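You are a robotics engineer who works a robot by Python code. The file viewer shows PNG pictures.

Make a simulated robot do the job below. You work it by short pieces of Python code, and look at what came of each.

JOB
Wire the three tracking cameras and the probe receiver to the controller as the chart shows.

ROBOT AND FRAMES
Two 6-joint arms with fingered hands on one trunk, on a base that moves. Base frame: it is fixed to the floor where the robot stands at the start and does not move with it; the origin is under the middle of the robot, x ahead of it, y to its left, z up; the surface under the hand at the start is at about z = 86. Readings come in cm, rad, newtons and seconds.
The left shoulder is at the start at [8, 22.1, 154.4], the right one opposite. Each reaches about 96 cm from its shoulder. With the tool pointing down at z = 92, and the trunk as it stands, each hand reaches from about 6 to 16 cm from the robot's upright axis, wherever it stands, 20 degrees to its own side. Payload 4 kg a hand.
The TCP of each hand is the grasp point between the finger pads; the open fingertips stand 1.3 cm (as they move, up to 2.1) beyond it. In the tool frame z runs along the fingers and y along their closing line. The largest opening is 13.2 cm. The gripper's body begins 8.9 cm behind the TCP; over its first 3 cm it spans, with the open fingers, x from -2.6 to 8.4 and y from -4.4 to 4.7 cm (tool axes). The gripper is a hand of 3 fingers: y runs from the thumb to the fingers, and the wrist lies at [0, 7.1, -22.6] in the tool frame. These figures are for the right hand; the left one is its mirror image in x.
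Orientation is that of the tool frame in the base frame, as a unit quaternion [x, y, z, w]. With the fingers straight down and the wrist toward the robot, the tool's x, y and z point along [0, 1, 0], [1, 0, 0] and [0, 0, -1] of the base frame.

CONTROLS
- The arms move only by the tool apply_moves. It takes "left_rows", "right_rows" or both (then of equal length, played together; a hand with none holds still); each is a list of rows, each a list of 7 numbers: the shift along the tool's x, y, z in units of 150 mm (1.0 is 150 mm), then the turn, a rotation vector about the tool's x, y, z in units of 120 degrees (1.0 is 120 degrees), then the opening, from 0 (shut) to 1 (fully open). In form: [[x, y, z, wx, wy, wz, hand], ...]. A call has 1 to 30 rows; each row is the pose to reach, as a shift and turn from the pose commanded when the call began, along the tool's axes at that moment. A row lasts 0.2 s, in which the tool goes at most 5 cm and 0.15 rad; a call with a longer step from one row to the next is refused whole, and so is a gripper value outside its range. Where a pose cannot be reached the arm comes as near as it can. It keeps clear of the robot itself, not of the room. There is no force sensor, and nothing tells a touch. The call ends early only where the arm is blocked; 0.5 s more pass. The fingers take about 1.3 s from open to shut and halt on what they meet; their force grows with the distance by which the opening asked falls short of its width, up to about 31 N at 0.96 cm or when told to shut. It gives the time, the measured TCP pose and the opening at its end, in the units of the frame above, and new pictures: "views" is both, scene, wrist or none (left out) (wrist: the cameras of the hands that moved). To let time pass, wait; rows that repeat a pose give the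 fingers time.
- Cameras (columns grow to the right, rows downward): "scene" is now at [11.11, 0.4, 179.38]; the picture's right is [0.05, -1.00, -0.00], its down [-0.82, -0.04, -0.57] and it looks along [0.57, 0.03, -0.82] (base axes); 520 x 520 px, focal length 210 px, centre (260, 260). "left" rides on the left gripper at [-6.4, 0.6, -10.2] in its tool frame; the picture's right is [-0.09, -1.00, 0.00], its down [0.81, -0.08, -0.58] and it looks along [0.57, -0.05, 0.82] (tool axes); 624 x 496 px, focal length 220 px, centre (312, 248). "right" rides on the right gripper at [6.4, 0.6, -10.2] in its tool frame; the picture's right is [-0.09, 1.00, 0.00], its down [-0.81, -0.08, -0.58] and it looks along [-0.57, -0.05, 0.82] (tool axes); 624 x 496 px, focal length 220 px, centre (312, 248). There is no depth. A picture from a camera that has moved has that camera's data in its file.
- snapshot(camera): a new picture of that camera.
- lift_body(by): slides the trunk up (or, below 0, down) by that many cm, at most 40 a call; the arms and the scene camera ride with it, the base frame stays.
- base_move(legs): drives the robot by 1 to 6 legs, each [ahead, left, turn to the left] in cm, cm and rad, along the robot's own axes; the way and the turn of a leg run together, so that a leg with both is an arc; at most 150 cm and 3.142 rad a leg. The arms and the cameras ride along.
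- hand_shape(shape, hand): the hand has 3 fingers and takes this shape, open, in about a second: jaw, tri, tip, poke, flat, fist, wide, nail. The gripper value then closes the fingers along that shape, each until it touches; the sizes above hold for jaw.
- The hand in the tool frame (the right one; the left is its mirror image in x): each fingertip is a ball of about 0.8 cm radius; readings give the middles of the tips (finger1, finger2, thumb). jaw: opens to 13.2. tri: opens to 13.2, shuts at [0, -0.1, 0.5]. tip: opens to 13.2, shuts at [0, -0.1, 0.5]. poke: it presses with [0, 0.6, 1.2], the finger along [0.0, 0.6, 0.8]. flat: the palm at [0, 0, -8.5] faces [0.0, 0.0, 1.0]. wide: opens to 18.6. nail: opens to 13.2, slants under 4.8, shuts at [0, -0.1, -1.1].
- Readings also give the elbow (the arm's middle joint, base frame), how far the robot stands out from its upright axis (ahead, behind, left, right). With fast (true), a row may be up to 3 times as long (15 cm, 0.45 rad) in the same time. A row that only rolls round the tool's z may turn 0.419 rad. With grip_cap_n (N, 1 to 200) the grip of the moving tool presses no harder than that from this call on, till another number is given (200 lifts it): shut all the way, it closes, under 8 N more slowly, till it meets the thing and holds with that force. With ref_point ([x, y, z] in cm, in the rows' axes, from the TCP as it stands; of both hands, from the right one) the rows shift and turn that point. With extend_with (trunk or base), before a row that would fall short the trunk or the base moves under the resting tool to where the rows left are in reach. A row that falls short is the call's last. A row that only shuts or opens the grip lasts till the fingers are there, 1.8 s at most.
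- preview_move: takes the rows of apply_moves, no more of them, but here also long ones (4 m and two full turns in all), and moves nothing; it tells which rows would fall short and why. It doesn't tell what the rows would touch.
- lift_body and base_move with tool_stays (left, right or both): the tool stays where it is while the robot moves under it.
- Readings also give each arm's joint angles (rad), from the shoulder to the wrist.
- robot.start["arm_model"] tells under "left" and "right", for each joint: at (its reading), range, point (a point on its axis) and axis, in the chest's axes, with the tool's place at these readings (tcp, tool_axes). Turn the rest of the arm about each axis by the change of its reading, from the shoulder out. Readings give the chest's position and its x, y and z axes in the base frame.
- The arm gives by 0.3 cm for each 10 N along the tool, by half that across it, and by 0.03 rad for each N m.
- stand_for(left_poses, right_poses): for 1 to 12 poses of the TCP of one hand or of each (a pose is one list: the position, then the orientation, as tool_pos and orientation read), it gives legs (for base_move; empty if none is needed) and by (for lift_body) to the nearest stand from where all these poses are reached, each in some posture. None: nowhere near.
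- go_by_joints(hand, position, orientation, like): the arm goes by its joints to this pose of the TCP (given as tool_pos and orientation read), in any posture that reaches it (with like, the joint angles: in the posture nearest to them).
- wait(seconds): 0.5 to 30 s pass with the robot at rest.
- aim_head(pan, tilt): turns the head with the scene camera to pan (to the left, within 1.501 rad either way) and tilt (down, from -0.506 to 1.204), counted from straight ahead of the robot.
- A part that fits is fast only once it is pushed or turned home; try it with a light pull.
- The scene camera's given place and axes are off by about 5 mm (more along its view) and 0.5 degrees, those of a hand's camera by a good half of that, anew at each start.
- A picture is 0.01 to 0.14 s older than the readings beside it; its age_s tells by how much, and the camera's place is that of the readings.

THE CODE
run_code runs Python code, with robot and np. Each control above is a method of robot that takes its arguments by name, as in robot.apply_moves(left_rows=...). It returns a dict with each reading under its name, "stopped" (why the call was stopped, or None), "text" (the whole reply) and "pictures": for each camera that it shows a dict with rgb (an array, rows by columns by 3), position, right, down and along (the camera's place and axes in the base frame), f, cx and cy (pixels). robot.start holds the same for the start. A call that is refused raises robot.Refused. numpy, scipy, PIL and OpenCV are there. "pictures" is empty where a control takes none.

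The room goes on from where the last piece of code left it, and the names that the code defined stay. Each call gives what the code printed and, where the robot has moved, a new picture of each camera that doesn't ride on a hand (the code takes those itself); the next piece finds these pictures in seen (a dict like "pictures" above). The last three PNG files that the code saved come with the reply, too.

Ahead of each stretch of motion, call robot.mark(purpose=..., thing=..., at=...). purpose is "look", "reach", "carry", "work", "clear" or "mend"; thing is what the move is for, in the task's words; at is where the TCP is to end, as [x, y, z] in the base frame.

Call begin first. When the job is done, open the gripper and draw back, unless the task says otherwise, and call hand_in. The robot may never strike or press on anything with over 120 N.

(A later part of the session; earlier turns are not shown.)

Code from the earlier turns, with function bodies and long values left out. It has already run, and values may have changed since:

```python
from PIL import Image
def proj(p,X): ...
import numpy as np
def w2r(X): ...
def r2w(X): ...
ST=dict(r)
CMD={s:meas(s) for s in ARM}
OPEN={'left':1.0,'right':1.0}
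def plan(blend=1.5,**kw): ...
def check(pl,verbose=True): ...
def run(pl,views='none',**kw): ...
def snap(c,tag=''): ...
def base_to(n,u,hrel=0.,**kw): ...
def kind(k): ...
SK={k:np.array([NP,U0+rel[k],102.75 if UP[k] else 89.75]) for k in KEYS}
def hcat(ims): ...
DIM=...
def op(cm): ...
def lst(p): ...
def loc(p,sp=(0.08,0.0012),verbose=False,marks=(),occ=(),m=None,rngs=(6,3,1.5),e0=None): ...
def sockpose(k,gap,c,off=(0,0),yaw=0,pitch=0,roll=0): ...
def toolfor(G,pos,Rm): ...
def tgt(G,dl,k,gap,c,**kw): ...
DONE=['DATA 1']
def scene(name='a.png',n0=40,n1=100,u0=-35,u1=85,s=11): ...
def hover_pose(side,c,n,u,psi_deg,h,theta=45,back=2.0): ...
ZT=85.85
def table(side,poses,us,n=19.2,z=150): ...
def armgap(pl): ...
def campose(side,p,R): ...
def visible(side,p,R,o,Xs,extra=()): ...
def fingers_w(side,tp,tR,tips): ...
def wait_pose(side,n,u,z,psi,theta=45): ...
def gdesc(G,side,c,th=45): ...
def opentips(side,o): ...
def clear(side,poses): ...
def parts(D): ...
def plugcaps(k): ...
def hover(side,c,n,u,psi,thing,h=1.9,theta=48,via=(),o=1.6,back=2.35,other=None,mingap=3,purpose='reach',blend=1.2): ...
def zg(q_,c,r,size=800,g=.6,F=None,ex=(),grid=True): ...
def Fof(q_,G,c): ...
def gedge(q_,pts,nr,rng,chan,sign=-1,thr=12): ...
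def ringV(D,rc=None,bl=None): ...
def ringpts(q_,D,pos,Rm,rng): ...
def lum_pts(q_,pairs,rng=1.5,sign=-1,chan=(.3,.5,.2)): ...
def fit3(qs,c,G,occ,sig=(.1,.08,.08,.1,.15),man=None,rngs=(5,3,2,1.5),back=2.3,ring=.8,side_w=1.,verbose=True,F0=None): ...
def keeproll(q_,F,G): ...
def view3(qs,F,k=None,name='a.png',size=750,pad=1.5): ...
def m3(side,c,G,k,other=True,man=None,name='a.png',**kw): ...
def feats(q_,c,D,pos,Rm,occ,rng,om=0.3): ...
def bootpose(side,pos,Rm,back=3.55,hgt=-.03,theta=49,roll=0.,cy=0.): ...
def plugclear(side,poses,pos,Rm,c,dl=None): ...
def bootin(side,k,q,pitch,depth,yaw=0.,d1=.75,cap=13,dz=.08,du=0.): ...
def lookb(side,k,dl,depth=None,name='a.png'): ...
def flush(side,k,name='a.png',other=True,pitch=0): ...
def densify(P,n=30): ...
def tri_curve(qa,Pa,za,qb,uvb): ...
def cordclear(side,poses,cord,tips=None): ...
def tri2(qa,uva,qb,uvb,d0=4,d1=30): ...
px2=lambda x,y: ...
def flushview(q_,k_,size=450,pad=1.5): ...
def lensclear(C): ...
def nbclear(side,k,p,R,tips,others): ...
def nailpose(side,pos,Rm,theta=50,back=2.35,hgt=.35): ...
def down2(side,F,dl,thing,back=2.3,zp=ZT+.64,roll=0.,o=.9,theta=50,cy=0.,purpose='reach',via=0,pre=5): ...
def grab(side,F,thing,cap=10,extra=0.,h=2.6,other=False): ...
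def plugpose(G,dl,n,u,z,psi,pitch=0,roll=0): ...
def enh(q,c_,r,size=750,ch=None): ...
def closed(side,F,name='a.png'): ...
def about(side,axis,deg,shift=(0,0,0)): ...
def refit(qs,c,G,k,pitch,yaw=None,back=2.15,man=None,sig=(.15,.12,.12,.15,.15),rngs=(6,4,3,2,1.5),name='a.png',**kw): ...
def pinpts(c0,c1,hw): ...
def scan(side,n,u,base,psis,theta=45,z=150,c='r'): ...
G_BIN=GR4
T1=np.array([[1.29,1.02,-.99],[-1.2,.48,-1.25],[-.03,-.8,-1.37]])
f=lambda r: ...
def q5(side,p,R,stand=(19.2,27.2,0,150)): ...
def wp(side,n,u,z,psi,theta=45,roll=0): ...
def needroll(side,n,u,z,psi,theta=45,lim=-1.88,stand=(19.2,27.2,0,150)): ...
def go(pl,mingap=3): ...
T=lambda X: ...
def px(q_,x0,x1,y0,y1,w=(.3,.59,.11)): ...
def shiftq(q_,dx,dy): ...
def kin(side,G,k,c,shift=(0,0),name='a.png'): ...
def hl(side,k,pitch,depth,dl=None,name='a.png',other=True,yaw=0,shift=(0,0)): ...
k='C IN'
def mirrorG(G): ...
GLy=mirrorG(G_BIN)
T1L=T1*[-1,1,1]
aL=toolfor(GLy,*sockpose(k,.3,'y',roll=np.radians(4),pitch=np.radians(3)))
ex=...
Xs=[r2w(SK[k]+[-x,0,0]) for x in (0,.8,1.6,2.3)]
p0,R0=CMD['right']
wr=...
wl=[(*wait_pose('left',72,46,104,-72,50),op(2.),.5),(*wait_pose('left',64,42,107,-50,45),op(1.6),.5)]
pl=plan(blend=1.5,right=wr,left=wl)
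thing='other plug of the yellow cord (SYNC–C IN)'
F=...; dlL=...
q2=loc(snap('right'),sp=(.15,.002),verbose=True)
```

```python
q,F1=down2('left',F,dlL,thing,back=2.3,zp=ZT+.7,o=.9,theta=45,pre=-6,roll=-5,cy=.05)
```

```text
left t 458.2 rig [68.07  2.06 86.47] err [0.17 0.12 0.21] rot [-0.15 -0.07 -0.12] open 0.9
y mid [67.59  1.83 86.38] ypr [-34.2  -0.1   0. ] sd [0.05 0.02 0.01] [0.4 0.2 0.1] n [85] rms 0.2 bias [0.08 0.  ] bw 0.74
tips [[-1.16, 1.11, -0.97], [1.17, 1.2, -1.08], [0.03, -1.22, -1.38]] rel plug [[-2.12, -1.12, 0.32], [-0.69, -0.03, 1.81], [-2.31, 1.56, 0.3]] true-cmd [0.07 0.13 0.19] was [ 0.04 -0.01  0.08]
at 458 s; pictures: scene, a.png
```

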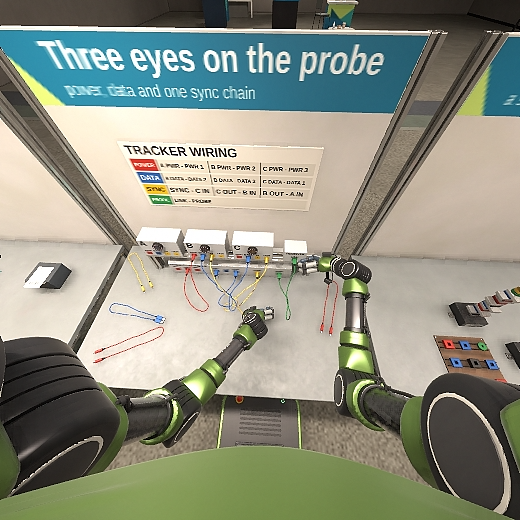

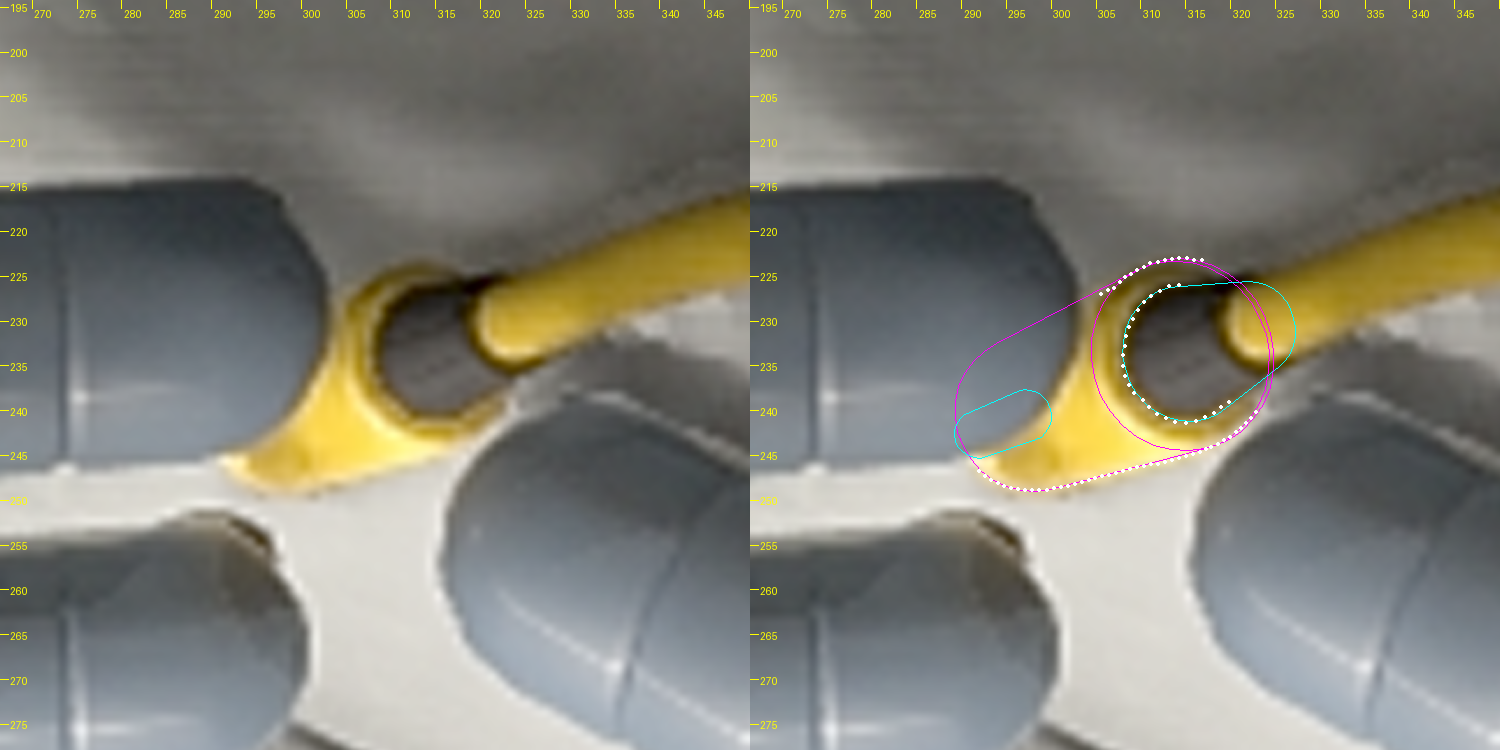

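```python
p0,R0=CMD['left']; fw,lf=F1['R'][:,0],F1['R'][:,1]; p1=p0-lf*.25-fw*.1+[0,0,-.18]
run({'left':[(p0-lf*.25-fw*.1,R0,OPEN['left']),(p1,R0,OPEN['left']),(p1,R0,0.)]},grip_cap_n=5)
qc,Fc,G=closed('left',F1)
```

```text
left t 459.6 rig [67.93  1.89 86.33] err [0.25 0.1  0.25] rot [-0.44 -0.04  0.02] open 0.23
y mid [67.51  1.7  86.39] ypr [-31.   -0.2   0. ] sd [0.07 0.03 0.02] [0.4 0.4 0.1] n [58] rms 0.23 bias [-0.03  0.  ] bw 0.72
closed [[-1.28, 1.16, -1.08], [1.2, 0.54, -1.15], [0.07, -0.8, -1.24]] [[-2.37, -1.22, 0.29], [-0.93, 0.47, 1.56], [-2.02, 1.17, 0.32]] [ 2.22  0.16 -0.21] yaw,pitch,roll [ 7.7 -0.   5.1] true-cmd [0.15 0.11 0.32]
at 460 s; pictures: scene, a.png
```

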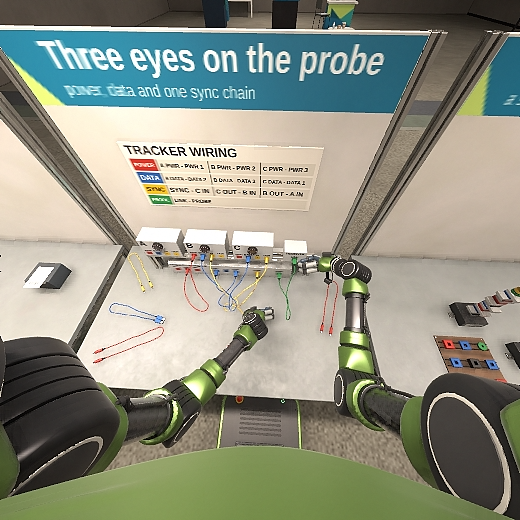

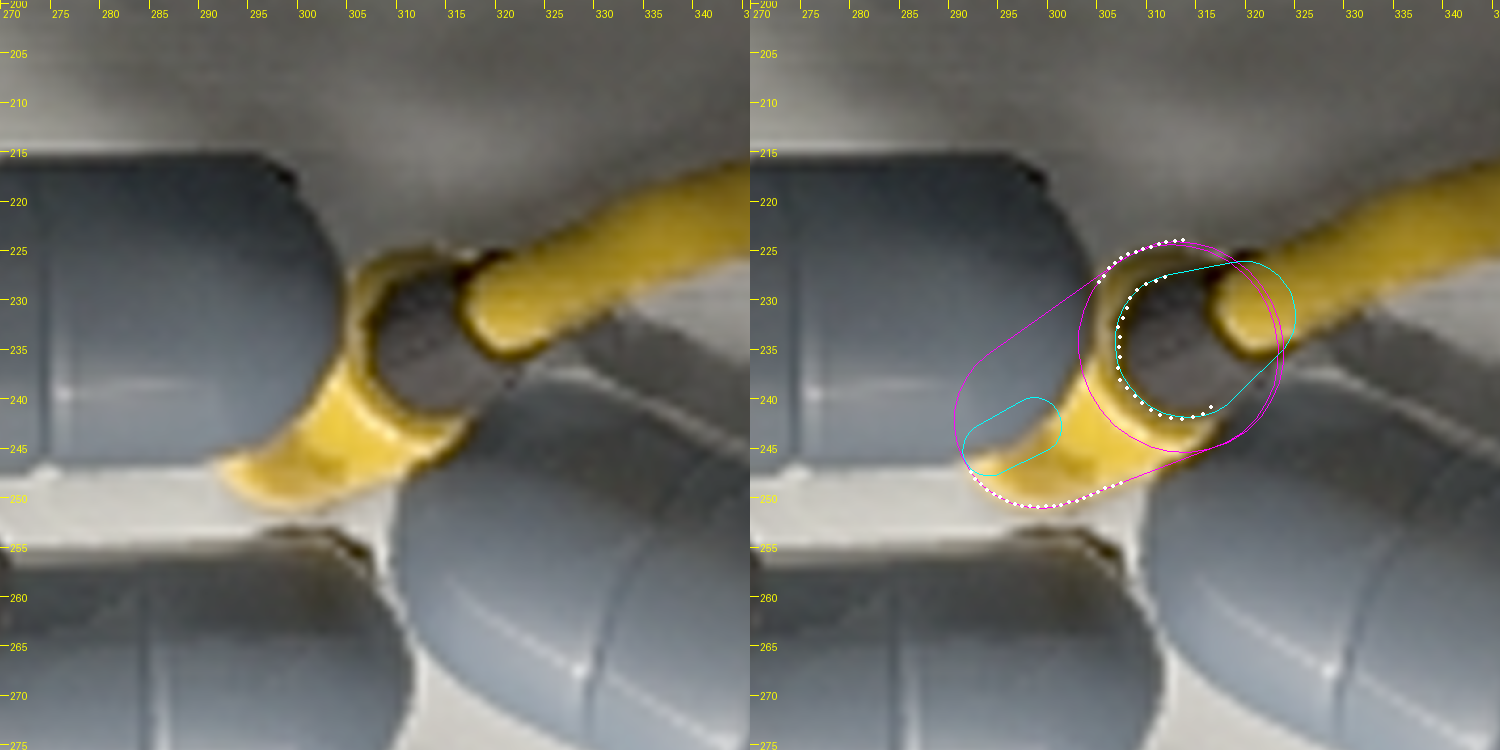

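```python
p1,R0=CMD['left']; robot.mark(purpose='carry',thing=thing+' to C IN',at=lst(r2w(SK[k]+[-4,0,0])))
run({'left':[(p1+[0,0,z],R0,0.) for z in (.15,.4,.9,1.7,2.6)]},grip_cap_n=7)
F,GL,dlL,qs=m3('left','y',G,None,other=False,sig=(.15,.12,.12,.15,.1),rngs=(8,5,3,2,1.5),name='b.png')
kw=dict(pitch=np.radians(0),yaw=np.radians(0),roll=np.radians(5))
d0=(r2w([.1,0,0.05]),dlL[1])
w=[(*plugpose(GL,d0,68.5,3,96,-18,0,0),0.,.7),(*plugpose(GL,d0,70,6.5,103.6,-4,0,4),0.,.7),(*plugpose(GL,d0,78,7.1,103.8,0,0,5),0.,.6),(*tgt(GL,d0,k,3.,'y',off=(0,.3),**kw),0.,.45),(*tgt(GL,d0,k,1.,'y',**kw),0.,.25)]
pl=plan(blend=2.,left=w)
if abs(ST['left_fingertips'][0][1]-ST['left_fingertips'][2][1])>1.55 and go(pl):
    F,GL2,dlL,qs=m3('left','y',GL,k,sig=(.2,.1,.1,.12,.15),rngs=(8,5,3,2,1.5))
```

```text
left t 461.2 rig [67.64  2.09 88.67] err [-0.04  0.3  -0.01] rot [-0.31  0.05 -0.08] open 0.02
pivot shift [ 0.01 -0.02 -0.14] yaw,pitch [-30.    0.9] tip sd [0.077 0.036 0.025] n [75] rms 0.28
front face from pinch [ 2.23  0.19 -0.29] yaw,pitch,roll [8.4 1.4 5.1] tips rel [[-2.33, -1.13, 0.48], [-0.9, 0.47, 1.66], [-2.04, 1.26, 0.32]]
true-cmd [-0.05  0.23  0.03] tips [[-1.17, 1.13, -1.08], [1.2, 0.54, -1.15], [0.01, -0.92, -1.17]]
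left rows 15 min margin [1.21 1.01 0.75 2.15 0.32 2.43] max step 0.13 end q [-0.49  0.24  0.    1.42 -0.71 -1.57 -0.49]
arm gap 8.9
left t 464.6 rig [ 82.72   7.68 103.03] err [0.05 0.22 0.18] rot [-0.16 -0.04  0.01] open 0.0
pivot shift [ 2.24 -0.06 -0.58] yaw,pitch [20.8 18. ] tip sd [0.22  0.066 0.137] n [27, 3] rms 0.73
tip-socket [0.8  1.28 0.53] ypr [20.8 18.   0. ] | if unmoved in hand [-1.03  0.11 -0.01]
front face from pinch [ 4.09  1.18 -0.12] yaw,pitch,roll [29.3 19.2  1.3] tips rel [[-4.38, -0.08, 1.61], [-2.22, 0.65, 2.37], [-3.34, 1.77, 1.33]]
true-cmd [0.07 0.11 0.03] tips [[-1.16, 0.96, -1.06], [1.2, 0.54, -1.15], [-0.05, -0.82, -1.09]]
at 465 s; pictures: scene, b.png, a.png
```

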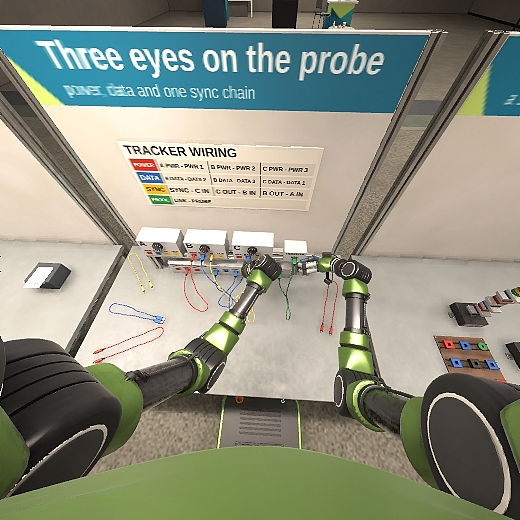

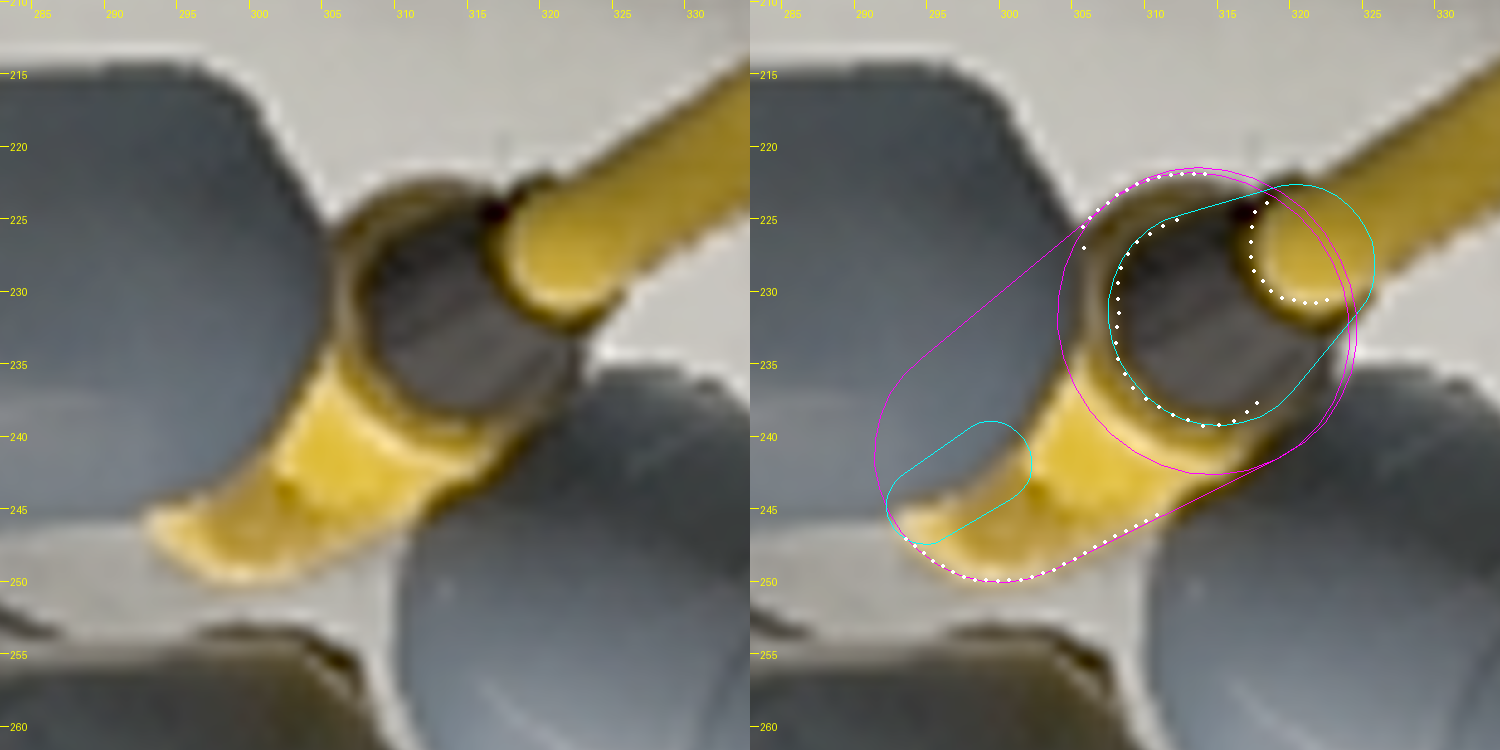

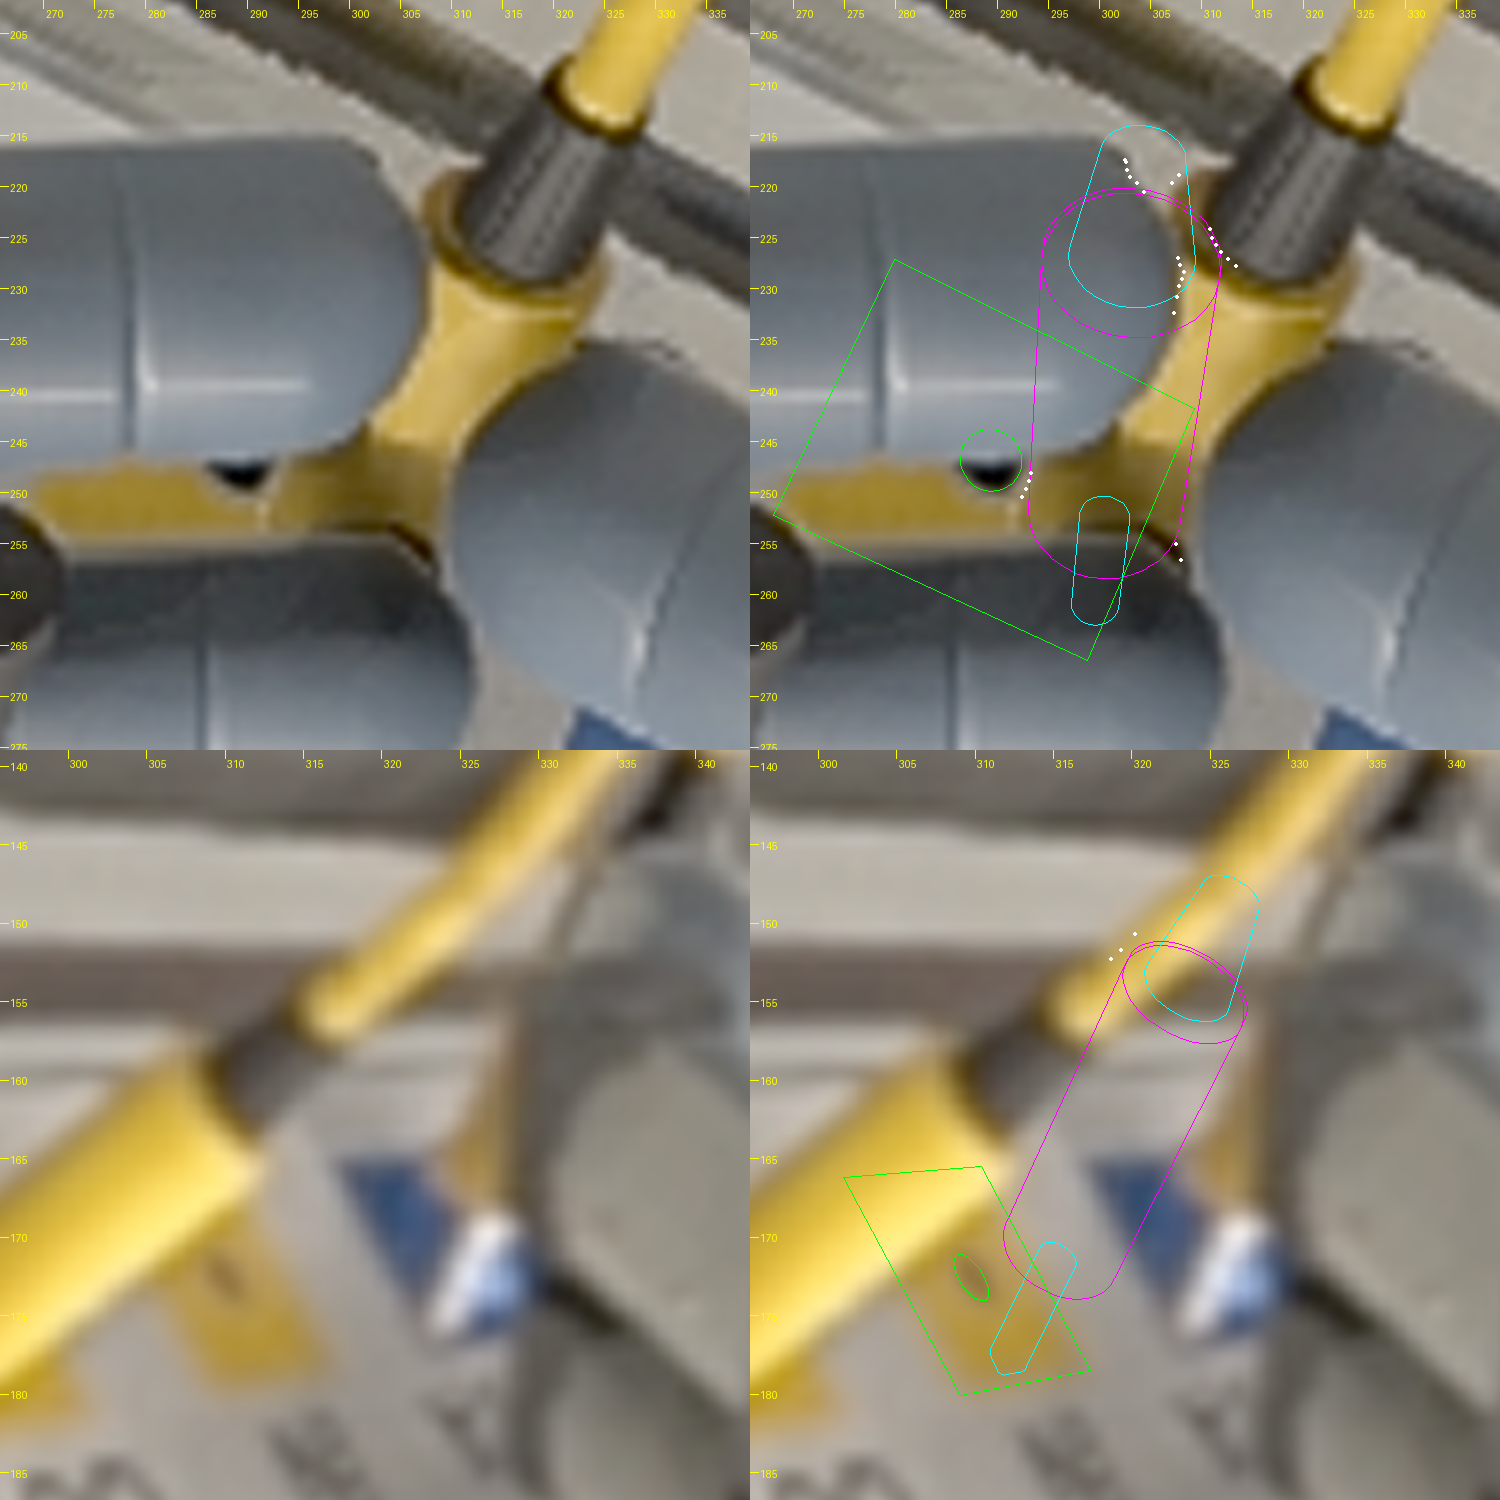

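```python
px(qs[0],288,298,246,257); px(qs[1],320,331,165,179,w=(1,0,0))
F,GL2=refit(qs,'y',GL,k,20,yaw=8,back=2.15,side_w=0.0001,man=[(1,'nose',pinpts((326.6,170.3),(324.3,175.),1.25),.35)])
```

```text
288.5 289.5 290.5 291.5 292.5 293.5 294.5 295.5 296.5 297.5
246.5   101   104    83    81    72    87    68    55    44    38
247.5    22    25    14    17    52    78    59    49    41    35
248.5     0     0     0    18    79    77    64    59    53    50
249.5    37    16    18    62    96    74    64    61    55    47
250.5    81    82    75    83    83    72    66    64    54    47
251.5    88    84    83   115    79    74    67    64    55    48
252.5    81    81    82    96    69    74    69    64    54    44
253.5    85    83    86    95    72    68    70    66    44    38
254.5    79    79    76    74    72    71    66    55    48    47
255.5    53    52    53    52    48    44    39    29    26    27
256.5    26    25    23    26    24    22    23    20    20    20
     320.5 321.5 322.5 323.5 324.5 325.5 326.5 327.5 328.5 329.5 330.5
165.5    46    50    72   105   117   119   119    93    59    46    60
166.5    23    29    59    97   118   126   126    94    58    49    63
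167.5    18    27    41    67   100   125   128    93    55    46    61
168.5    21    24    31    41    68   114   154   134    74    46    63
169.5    27    26    29    38    67   142   216   192   109    52    54
170.5    39    34    32    44    86   162   211   152    75    44    50
171.5    55    36    36    58   121   186   171   109    54    31    40
172.5    74    46    45    75   149   202   150   106    65    27    22
173.5    99    66    59   107   171   174   129   102    68    29    14
174.5   109    85    80   140   188   132    73    60    51    38    29
175.5   110    98    96   138   148    86    40    41    48    48    45
176.5   114   107    95   102    90    70    67    74    60    49    48
177.5   111   111   103    96   100   110   114   104    70    50    48
178.5   111   113   112   112   113   121   116   104    67    49    47
pivot shift [ 0.03  0.06 -0.14] yaw,pitch [ 7.2 24.7] tip sd [0.051 0.028 0.035] n [56, 18] rms 0.21
tip-socket [-1.34  0.56  1.3 ] ypr [ 7.2 24.7  0. ]
front face from pinch [1.99 0.46 0.46] yaw,pitch,roll [15.7 26.   3.3] tips rel [[-2.29, -1.03, 0.56], [-0.26, 0.11, 1.16], [-1.71, 1.03, 0.36]]
at 465 s; pictures: a.png
```

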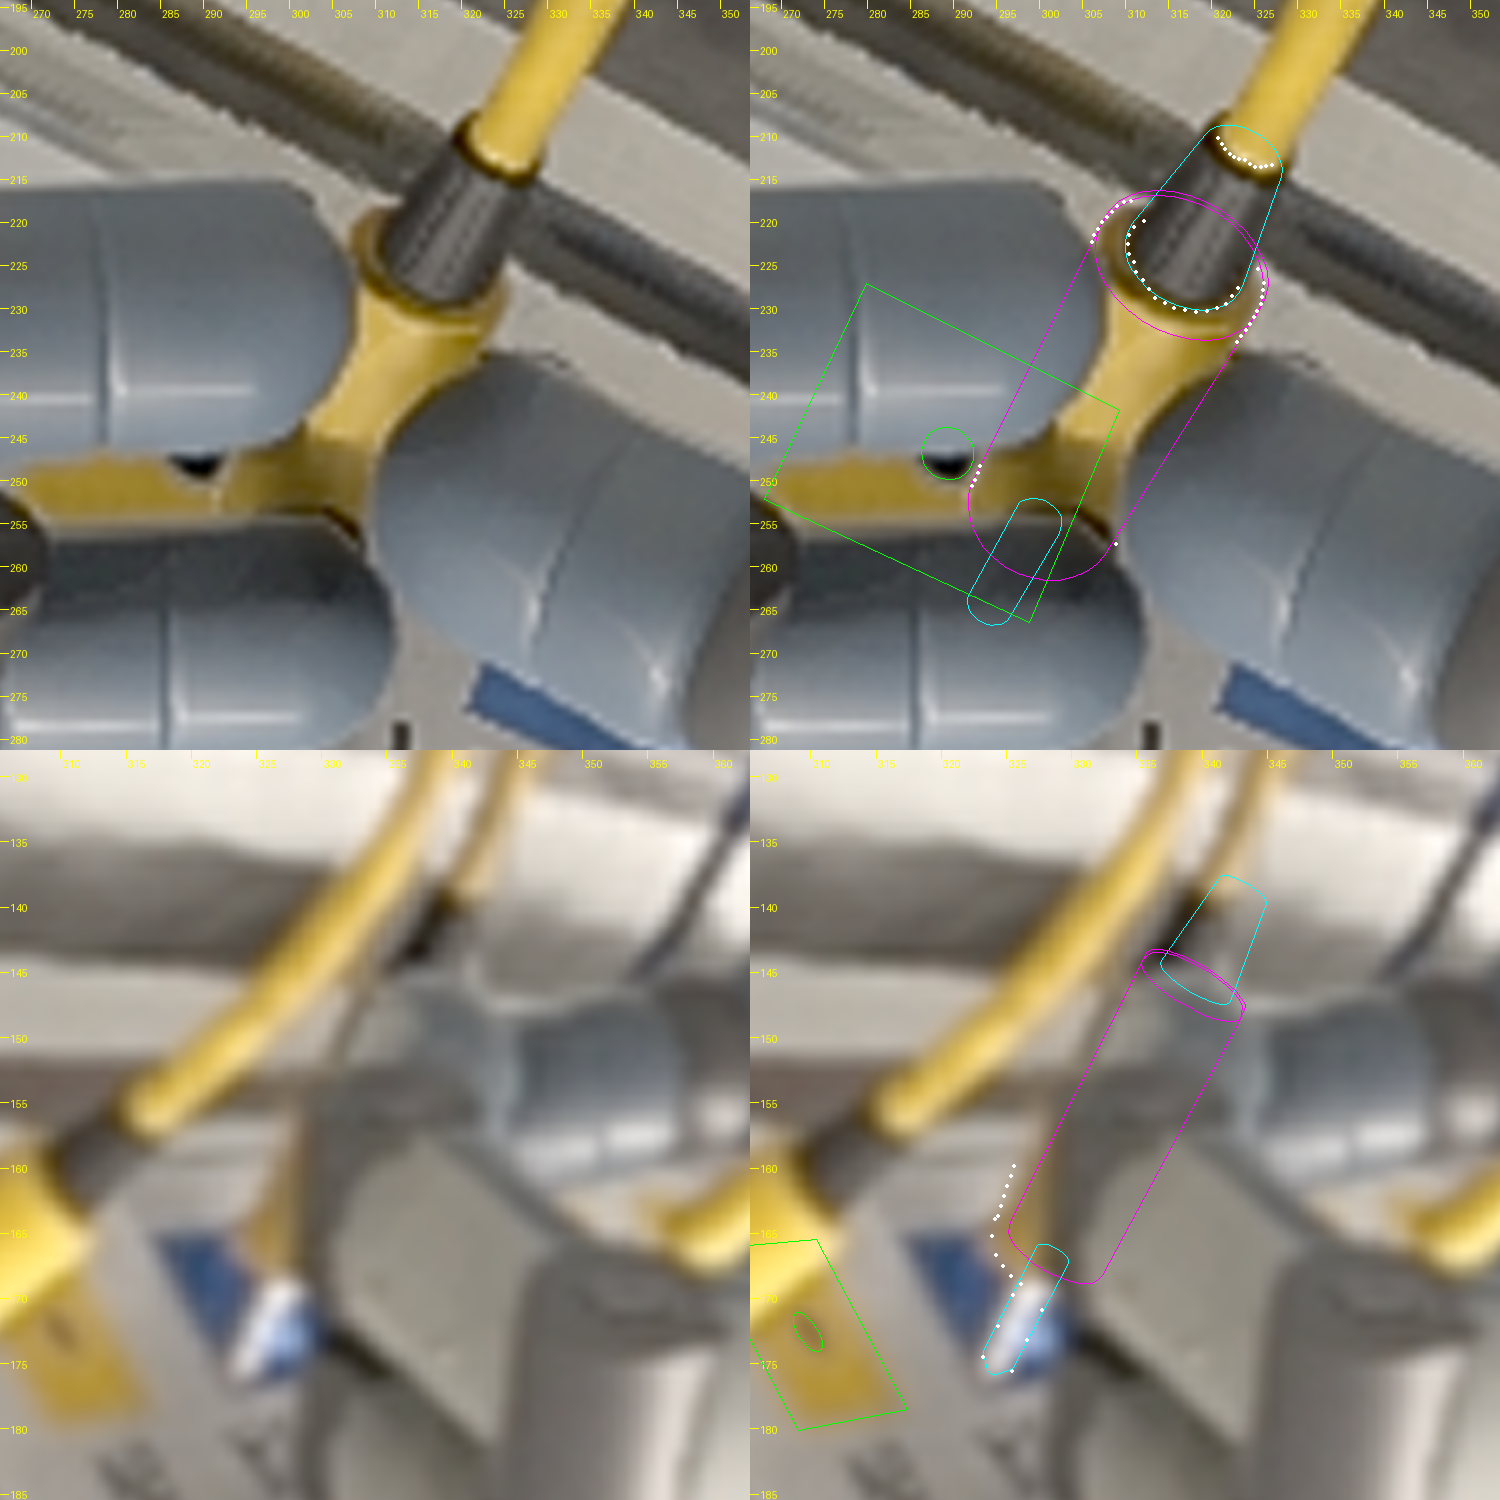

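```python
man=[(1,'nose',pinpts((326.4,170.3),(324.2,174.8),1.25)+[(323.5,176.5)],.35),(0,'body',[(291.6,251.5),(291.5,253)],.4)]
F,GL2=refit(qs,'y',GL2,k,24,yaw=7,back=2.1,man=man,sig=(.2,.1,.1,.15,.15),rngs=(2,1.5))
tips=ST['left_fingertips']
for pi,ya,ro in ((8,0,0),(8,0,5),(8,0,10),(11,0,5),(8,3,5),(8,-3,5),(11,-3,7)):
    a_=toolfor(GL2,*sockpose(k,-.3,'y',pitch=np.radians(pi),yaw=np.radians(ya),roll=np.radians(ro)))
    print(pi,ya,ro,f(nbclear('left',k,*a_,tips,['C DATA','C OUT'])),f(nbclear('left',k,*a_,opentips('left',.9),['C DATA','C OUT'])),'wrist',w2r(a_[0]+a_[1]@[0,7.1,-22.6]).round(1)); table('left',[a_],[2.6],z=157.5)
print(w2r(CMD['right'][0]+CMD['right'][1]@[0,7.1,-22.6]))
```

```text
pivot shift [ 0.21  0.04 -0.05] yaw,pitch [ 7.  26.6] tip sd [0.06  0.025 0.032] n [55, 20] rms 0.25
tip-socket [-1.18  0.58  1.35] ypr [ 7.  26.6  0. ]
front face from pinch [2.17 0.51 0.47] yaw,pitch,roll [15.4 27.9  3.4] tips rel [[-2.44, -1.04, 0.71], [-0.39, 0.1, 1.24], [-1.87, 1.01, 0.49]]
8 0 0 [-0.01, 0.68, 0.43, 1.17] [-0.29, 0.55, 0.23, 1.54] wrist [ 76.3   5.4 124.7]
left 19.2 2.6 157.5 ['0.33[-0.5 -1.7 -0.8|1.3]']
8 0 5 [0.32, 0.4, 0.41, 1.58] [0.06, 0.23, 0.2, 1.97] wrist [ 76.3   3.3 124.5]
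left 19.2 2.6 157.5 ['0.30[-0.6 -1.7 -0.8|1.2]']
8 0 10 [0.54, 0.12, 0.39, 1.99] [0.34, -0.07, 0.17, 2.4] wrist [ 76.4   1.4 124.1]
left 19.2 2.6 157.5 ['0.27[-0.6 -1.7 -0.8|1.2]']
11 0 5 [0.15, 0.3, 0.52, 1.7] [-0.14, 0.12, 0.32, 2.16] wrist [ 75.2   3.3 123.9]
left 19.2 2.6 157.5 ['0.33[-0.6 -1.7 -0.8|1.3]']
8 3 5 [0.49, 0.22, 0.32, 1.65] [0.22, 0.07, 0.07, 2.02] wrist [ 76.5   2.8 124.5]
left 19.2 2.6 157.5 ['0.27[-0.6 -1.7 -0.8|1.2]']
8 -3 5 [0.08, 0.59, 0.5, 1.51] [-0.13, 0.41, 0.33, 1.91] wrist [ 76.1   3.9 124.5]
left 19.2 2.6 157.5 ['0.32[-0.6 -1.7 -0.9|1.3]']
11 -3 7 [0.1, 0.4, 0.61, 1.79] [-0.16, 0.2, 0.43, 2.27] wrist [ 75.    3.2 123.8]
left 19.2 2.6 157.5 ['0.35[-0.6 -1.7 -0.8|1.3]']
[ 67.755 -26.547 122.617]
at 465 s; pictures: a.png
```

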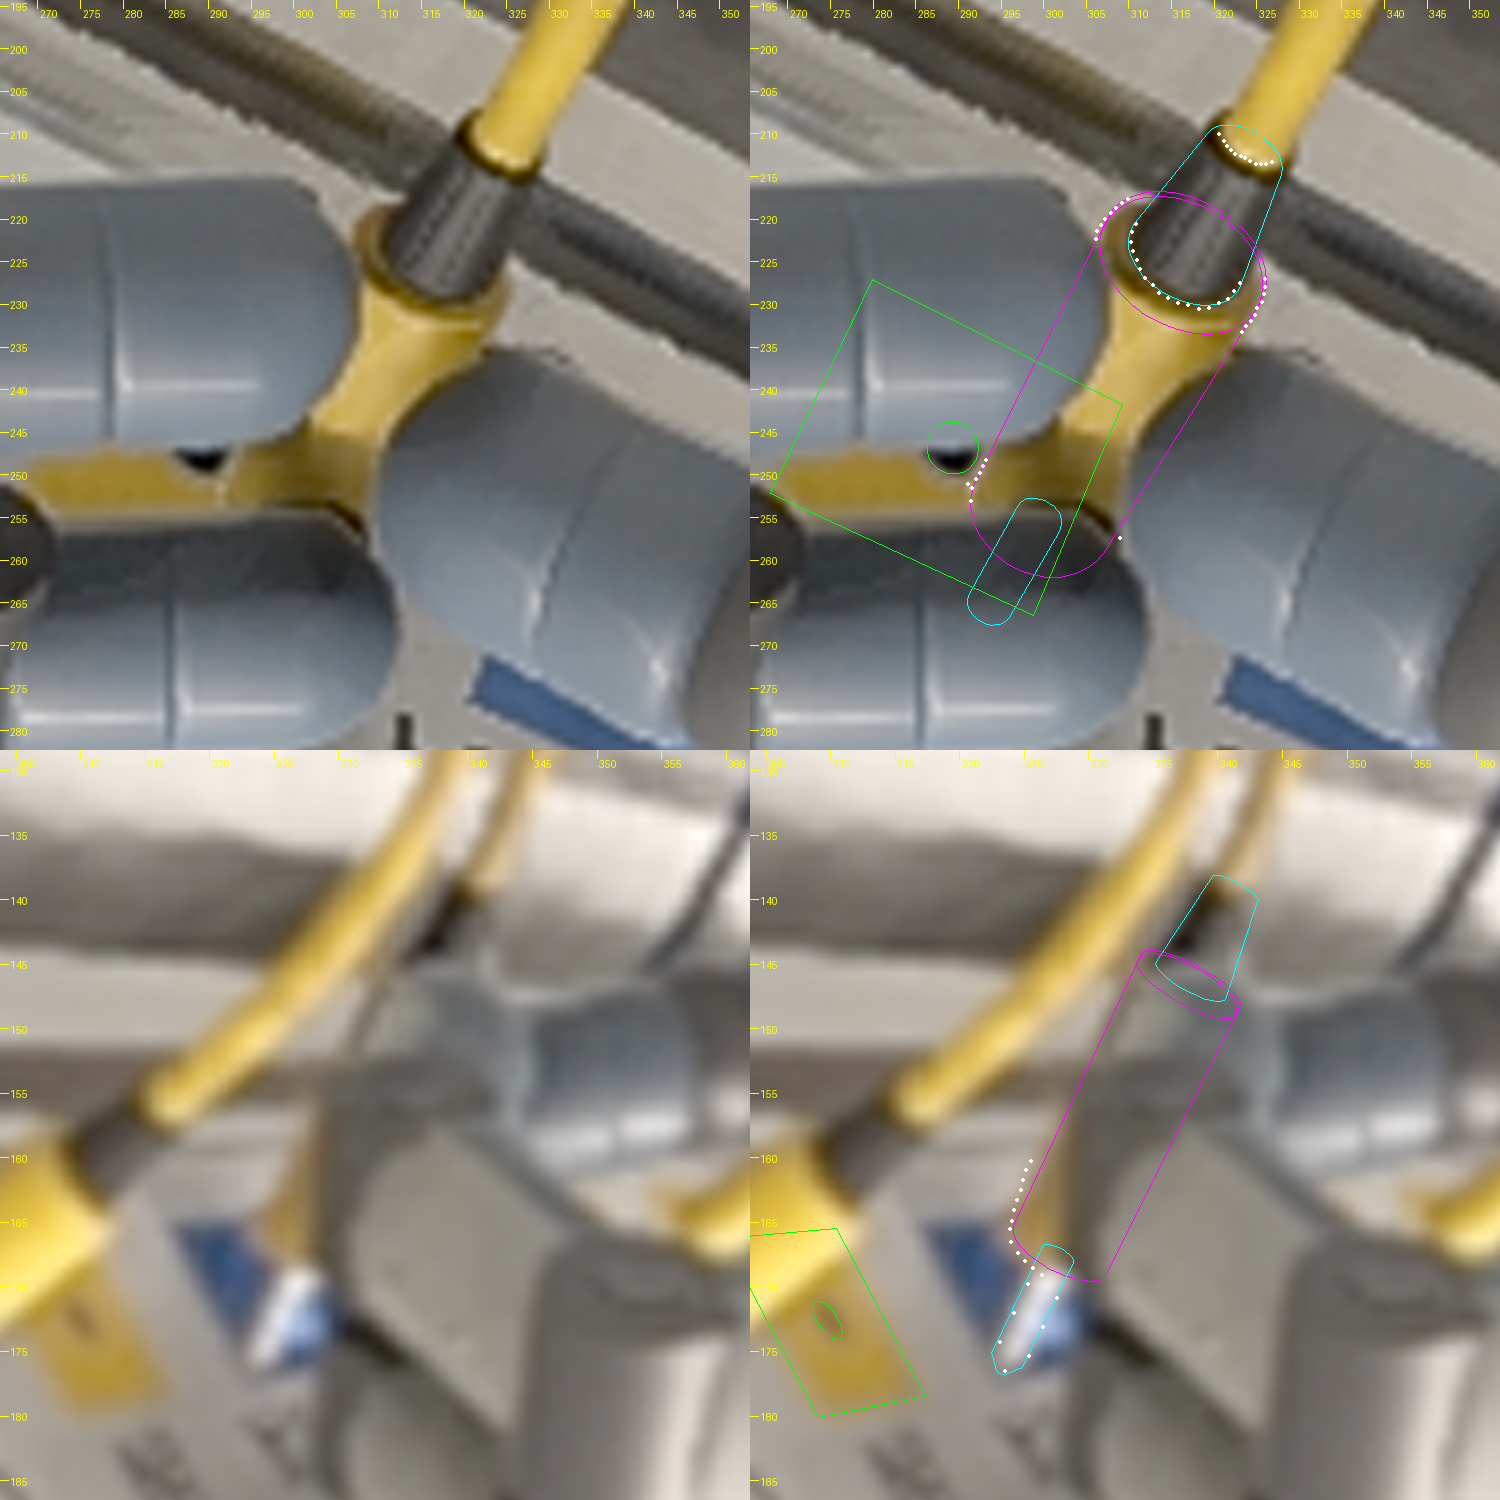

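```python
kw=dict(pitch=np.radians(9),yaw=np.radians(0),roll=np.radians(5.5))
a_=tgt(GL2,dlL,k,.4,'y',**kw); pl=plan(blend=.5,left=[(*a_,0.,.45)])
print([f(nbclear('left',k,p+dlL[0],R,tips,['C DATA','C OUT'])) for p,R,o in pl['left']])
robot.mark(purpose='carry',thing=thing+' to C IN',at=lst(a_[0]))
if go(pl): F,GL3,dlL,qs=m3('left','y',GL2,k,sig=(.06,.06,.06,.05,.05),back=2.17)
```

```text
[[0.44, 0.85, 2.12, 2.06], [0.41, 0.8, 1.92, 2.05], [0.4, 0.73, 1.71, 2.06], [0.42, 0.65, 1.5, 2.04], [0.38, 0.59, 1.3, 1.99], [0.36, 0.52, 1.15, 1.96]]
left rows 6 min margin [1.39 1.42 1.16 2.17 0.3  2.2 ] max step 0.06 end q [-0.42  0.4   0.    1.27 -0.59 -1.7  -0.8 ]
arm gap 9.0
left t 466.5 rig [ 83.27   7.23 102.29] err [ 0.07  0.06 -0.03] rot [-0.09 -0.11  0.06] open 0.0
pivot shift [-0.04 -0.02 -0.18] yaw,pitch [ 1.3 -1.4] tip sd [0.052 0.032 0.042] n [51, 33] rms 0.74
tip-socket [-0.21 -0.   -0.81] ypr [ 1.3 -1.4 -0. ] | if unmoved in hand [-0.21 -0.05  0.02]
front face from pinch [ 2.33  0.56 -0.08] yaw,pitch,roll [16.2 17.2  3.1] tips rel [[-2.53, -1.13, 0.73], [-0.61, 0.05, 1.73], [-1.97, 1.01, 0.87]]
true-cmd [0.26 0.05 0.04] tips [[-1.21, 1.04, -0.99], [1.2, 0.54, -1.15], [-0.05, -0.8, -1.22]]
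at 467 s; pictures: scene, a.png
```

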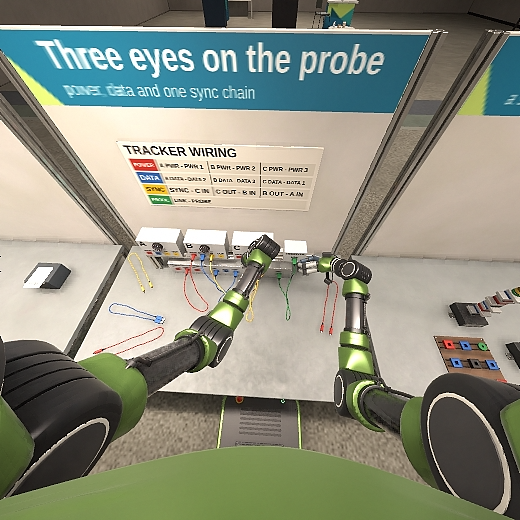

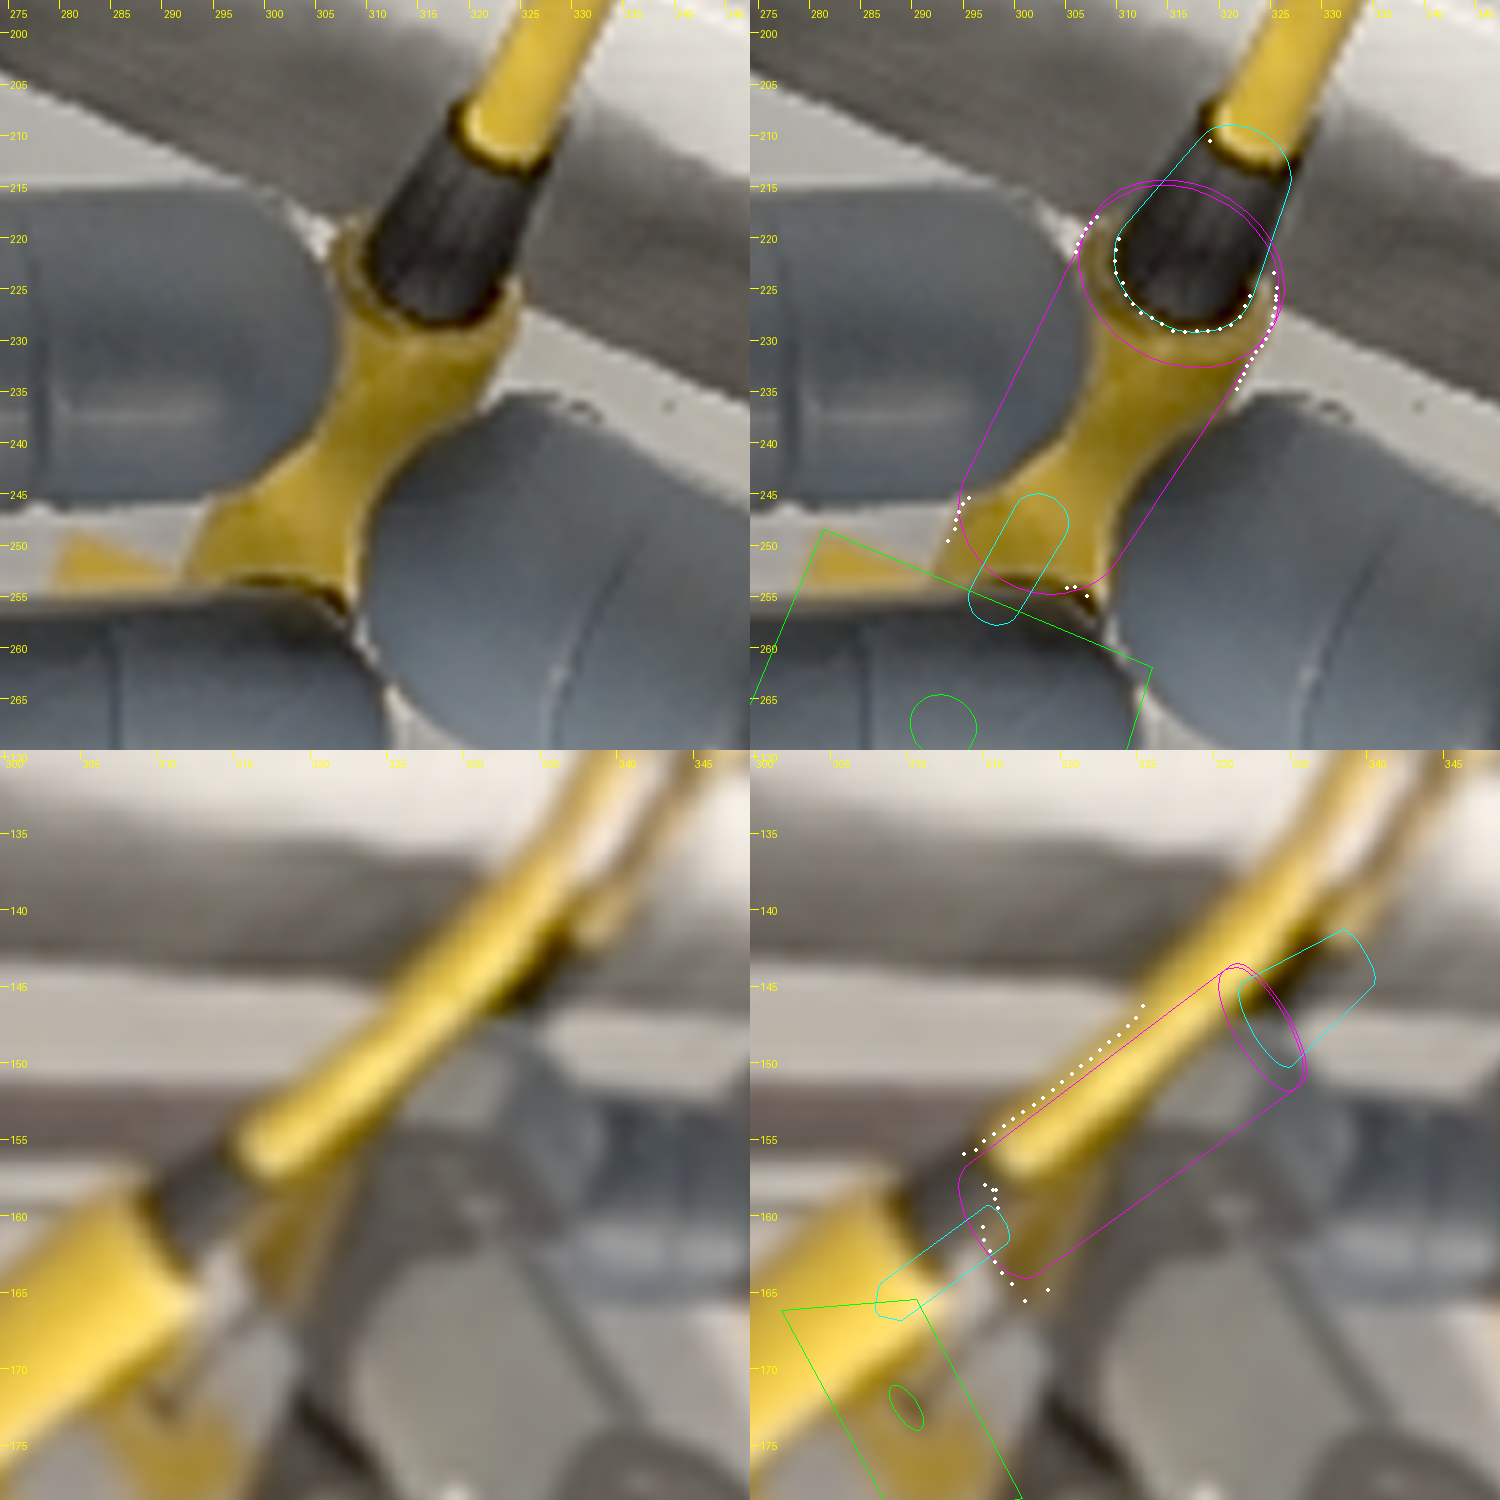

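```python
px(qs[1],307,320,163,176)
F,GL3=refit(qs,'y',GL2,k,9,yaw=0,back=2.17,side_w=.0001,sig=(.05,.06,.06,.05,.05),rngs=(3,2,1.5))
print(proj(qs[1],np.array([F['pos'],F['pos']+F['R'][:,0]*1.36,r2w(SK[k]),r2w(SK[k]+[0,0,.1]),r2w(SK[k]+[-.1,0,0]),r2w(SK[k]+[0,.1,0])])).round(2))
```

```text
307.5 308.5 309.5 310.5 311.5 312.5 313.5 314.5 315.5 316.5 317.5 318.5 319.5
163.5   165   173   164   116    70    79   130   135    90    53    49    55    61
164.5   174   188   195   180   141   123   138   144   108    64    49    58    61
165.5   186   195   203   209   201   177   153   141   111    67    55    60    59
166.5   196   200   204   204   187   158   138   118    84    71    69    62    51
167.5   200   203   194   163   135   121   112    89    75    88    88    66    46
168.5   200   187   149   111   104   103    90    93    98   107   106    82    49
169.5   165   126    97    91    95    84    83   100   109   114   109    95    59
170.5   109    85    82    90    80    77    96   105   109   110   107    84    49
171.5    86    81    66    68    69    84   101   104   104   106   101    63    29
172.5    89    91    68    50    68    89    94    97   101   104    93    50    15
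173.5    94    98    88    68    75    90    90    92    99   100    74    39    15
174.5    93    94    95    88    86    92    90    91    97    91    56    35    25
175.5    96    94    95    94    92    91    91    90    89    70    44    36    34
pivot shift [-0.02 -0.02 -0.03] yaw,pitch [1.8 8.7] tip sd [0.037 0.02  0.1  ] n [62, 11] rms 0.19
tip-socket [-0.23  0.03 -0.04] ypr [1.8 8.7 0. ]
front face from pinch [2.15 0.55 0.42] yaw,pitch,roll [17.3 27.3  2.6] tips rel [[-2.45, -1.13, 0.65], [-0.37, 0.03, 1.28], [-1.85, 1.0, 0.67]]
[[317.87 164.25]
 [311.18 171.34]
 [309.96 172.54]
 [310.32 173.21]
 [310.5  172.14]
 [310.31 172.49]]
at 467 s; pictures: a.png
```

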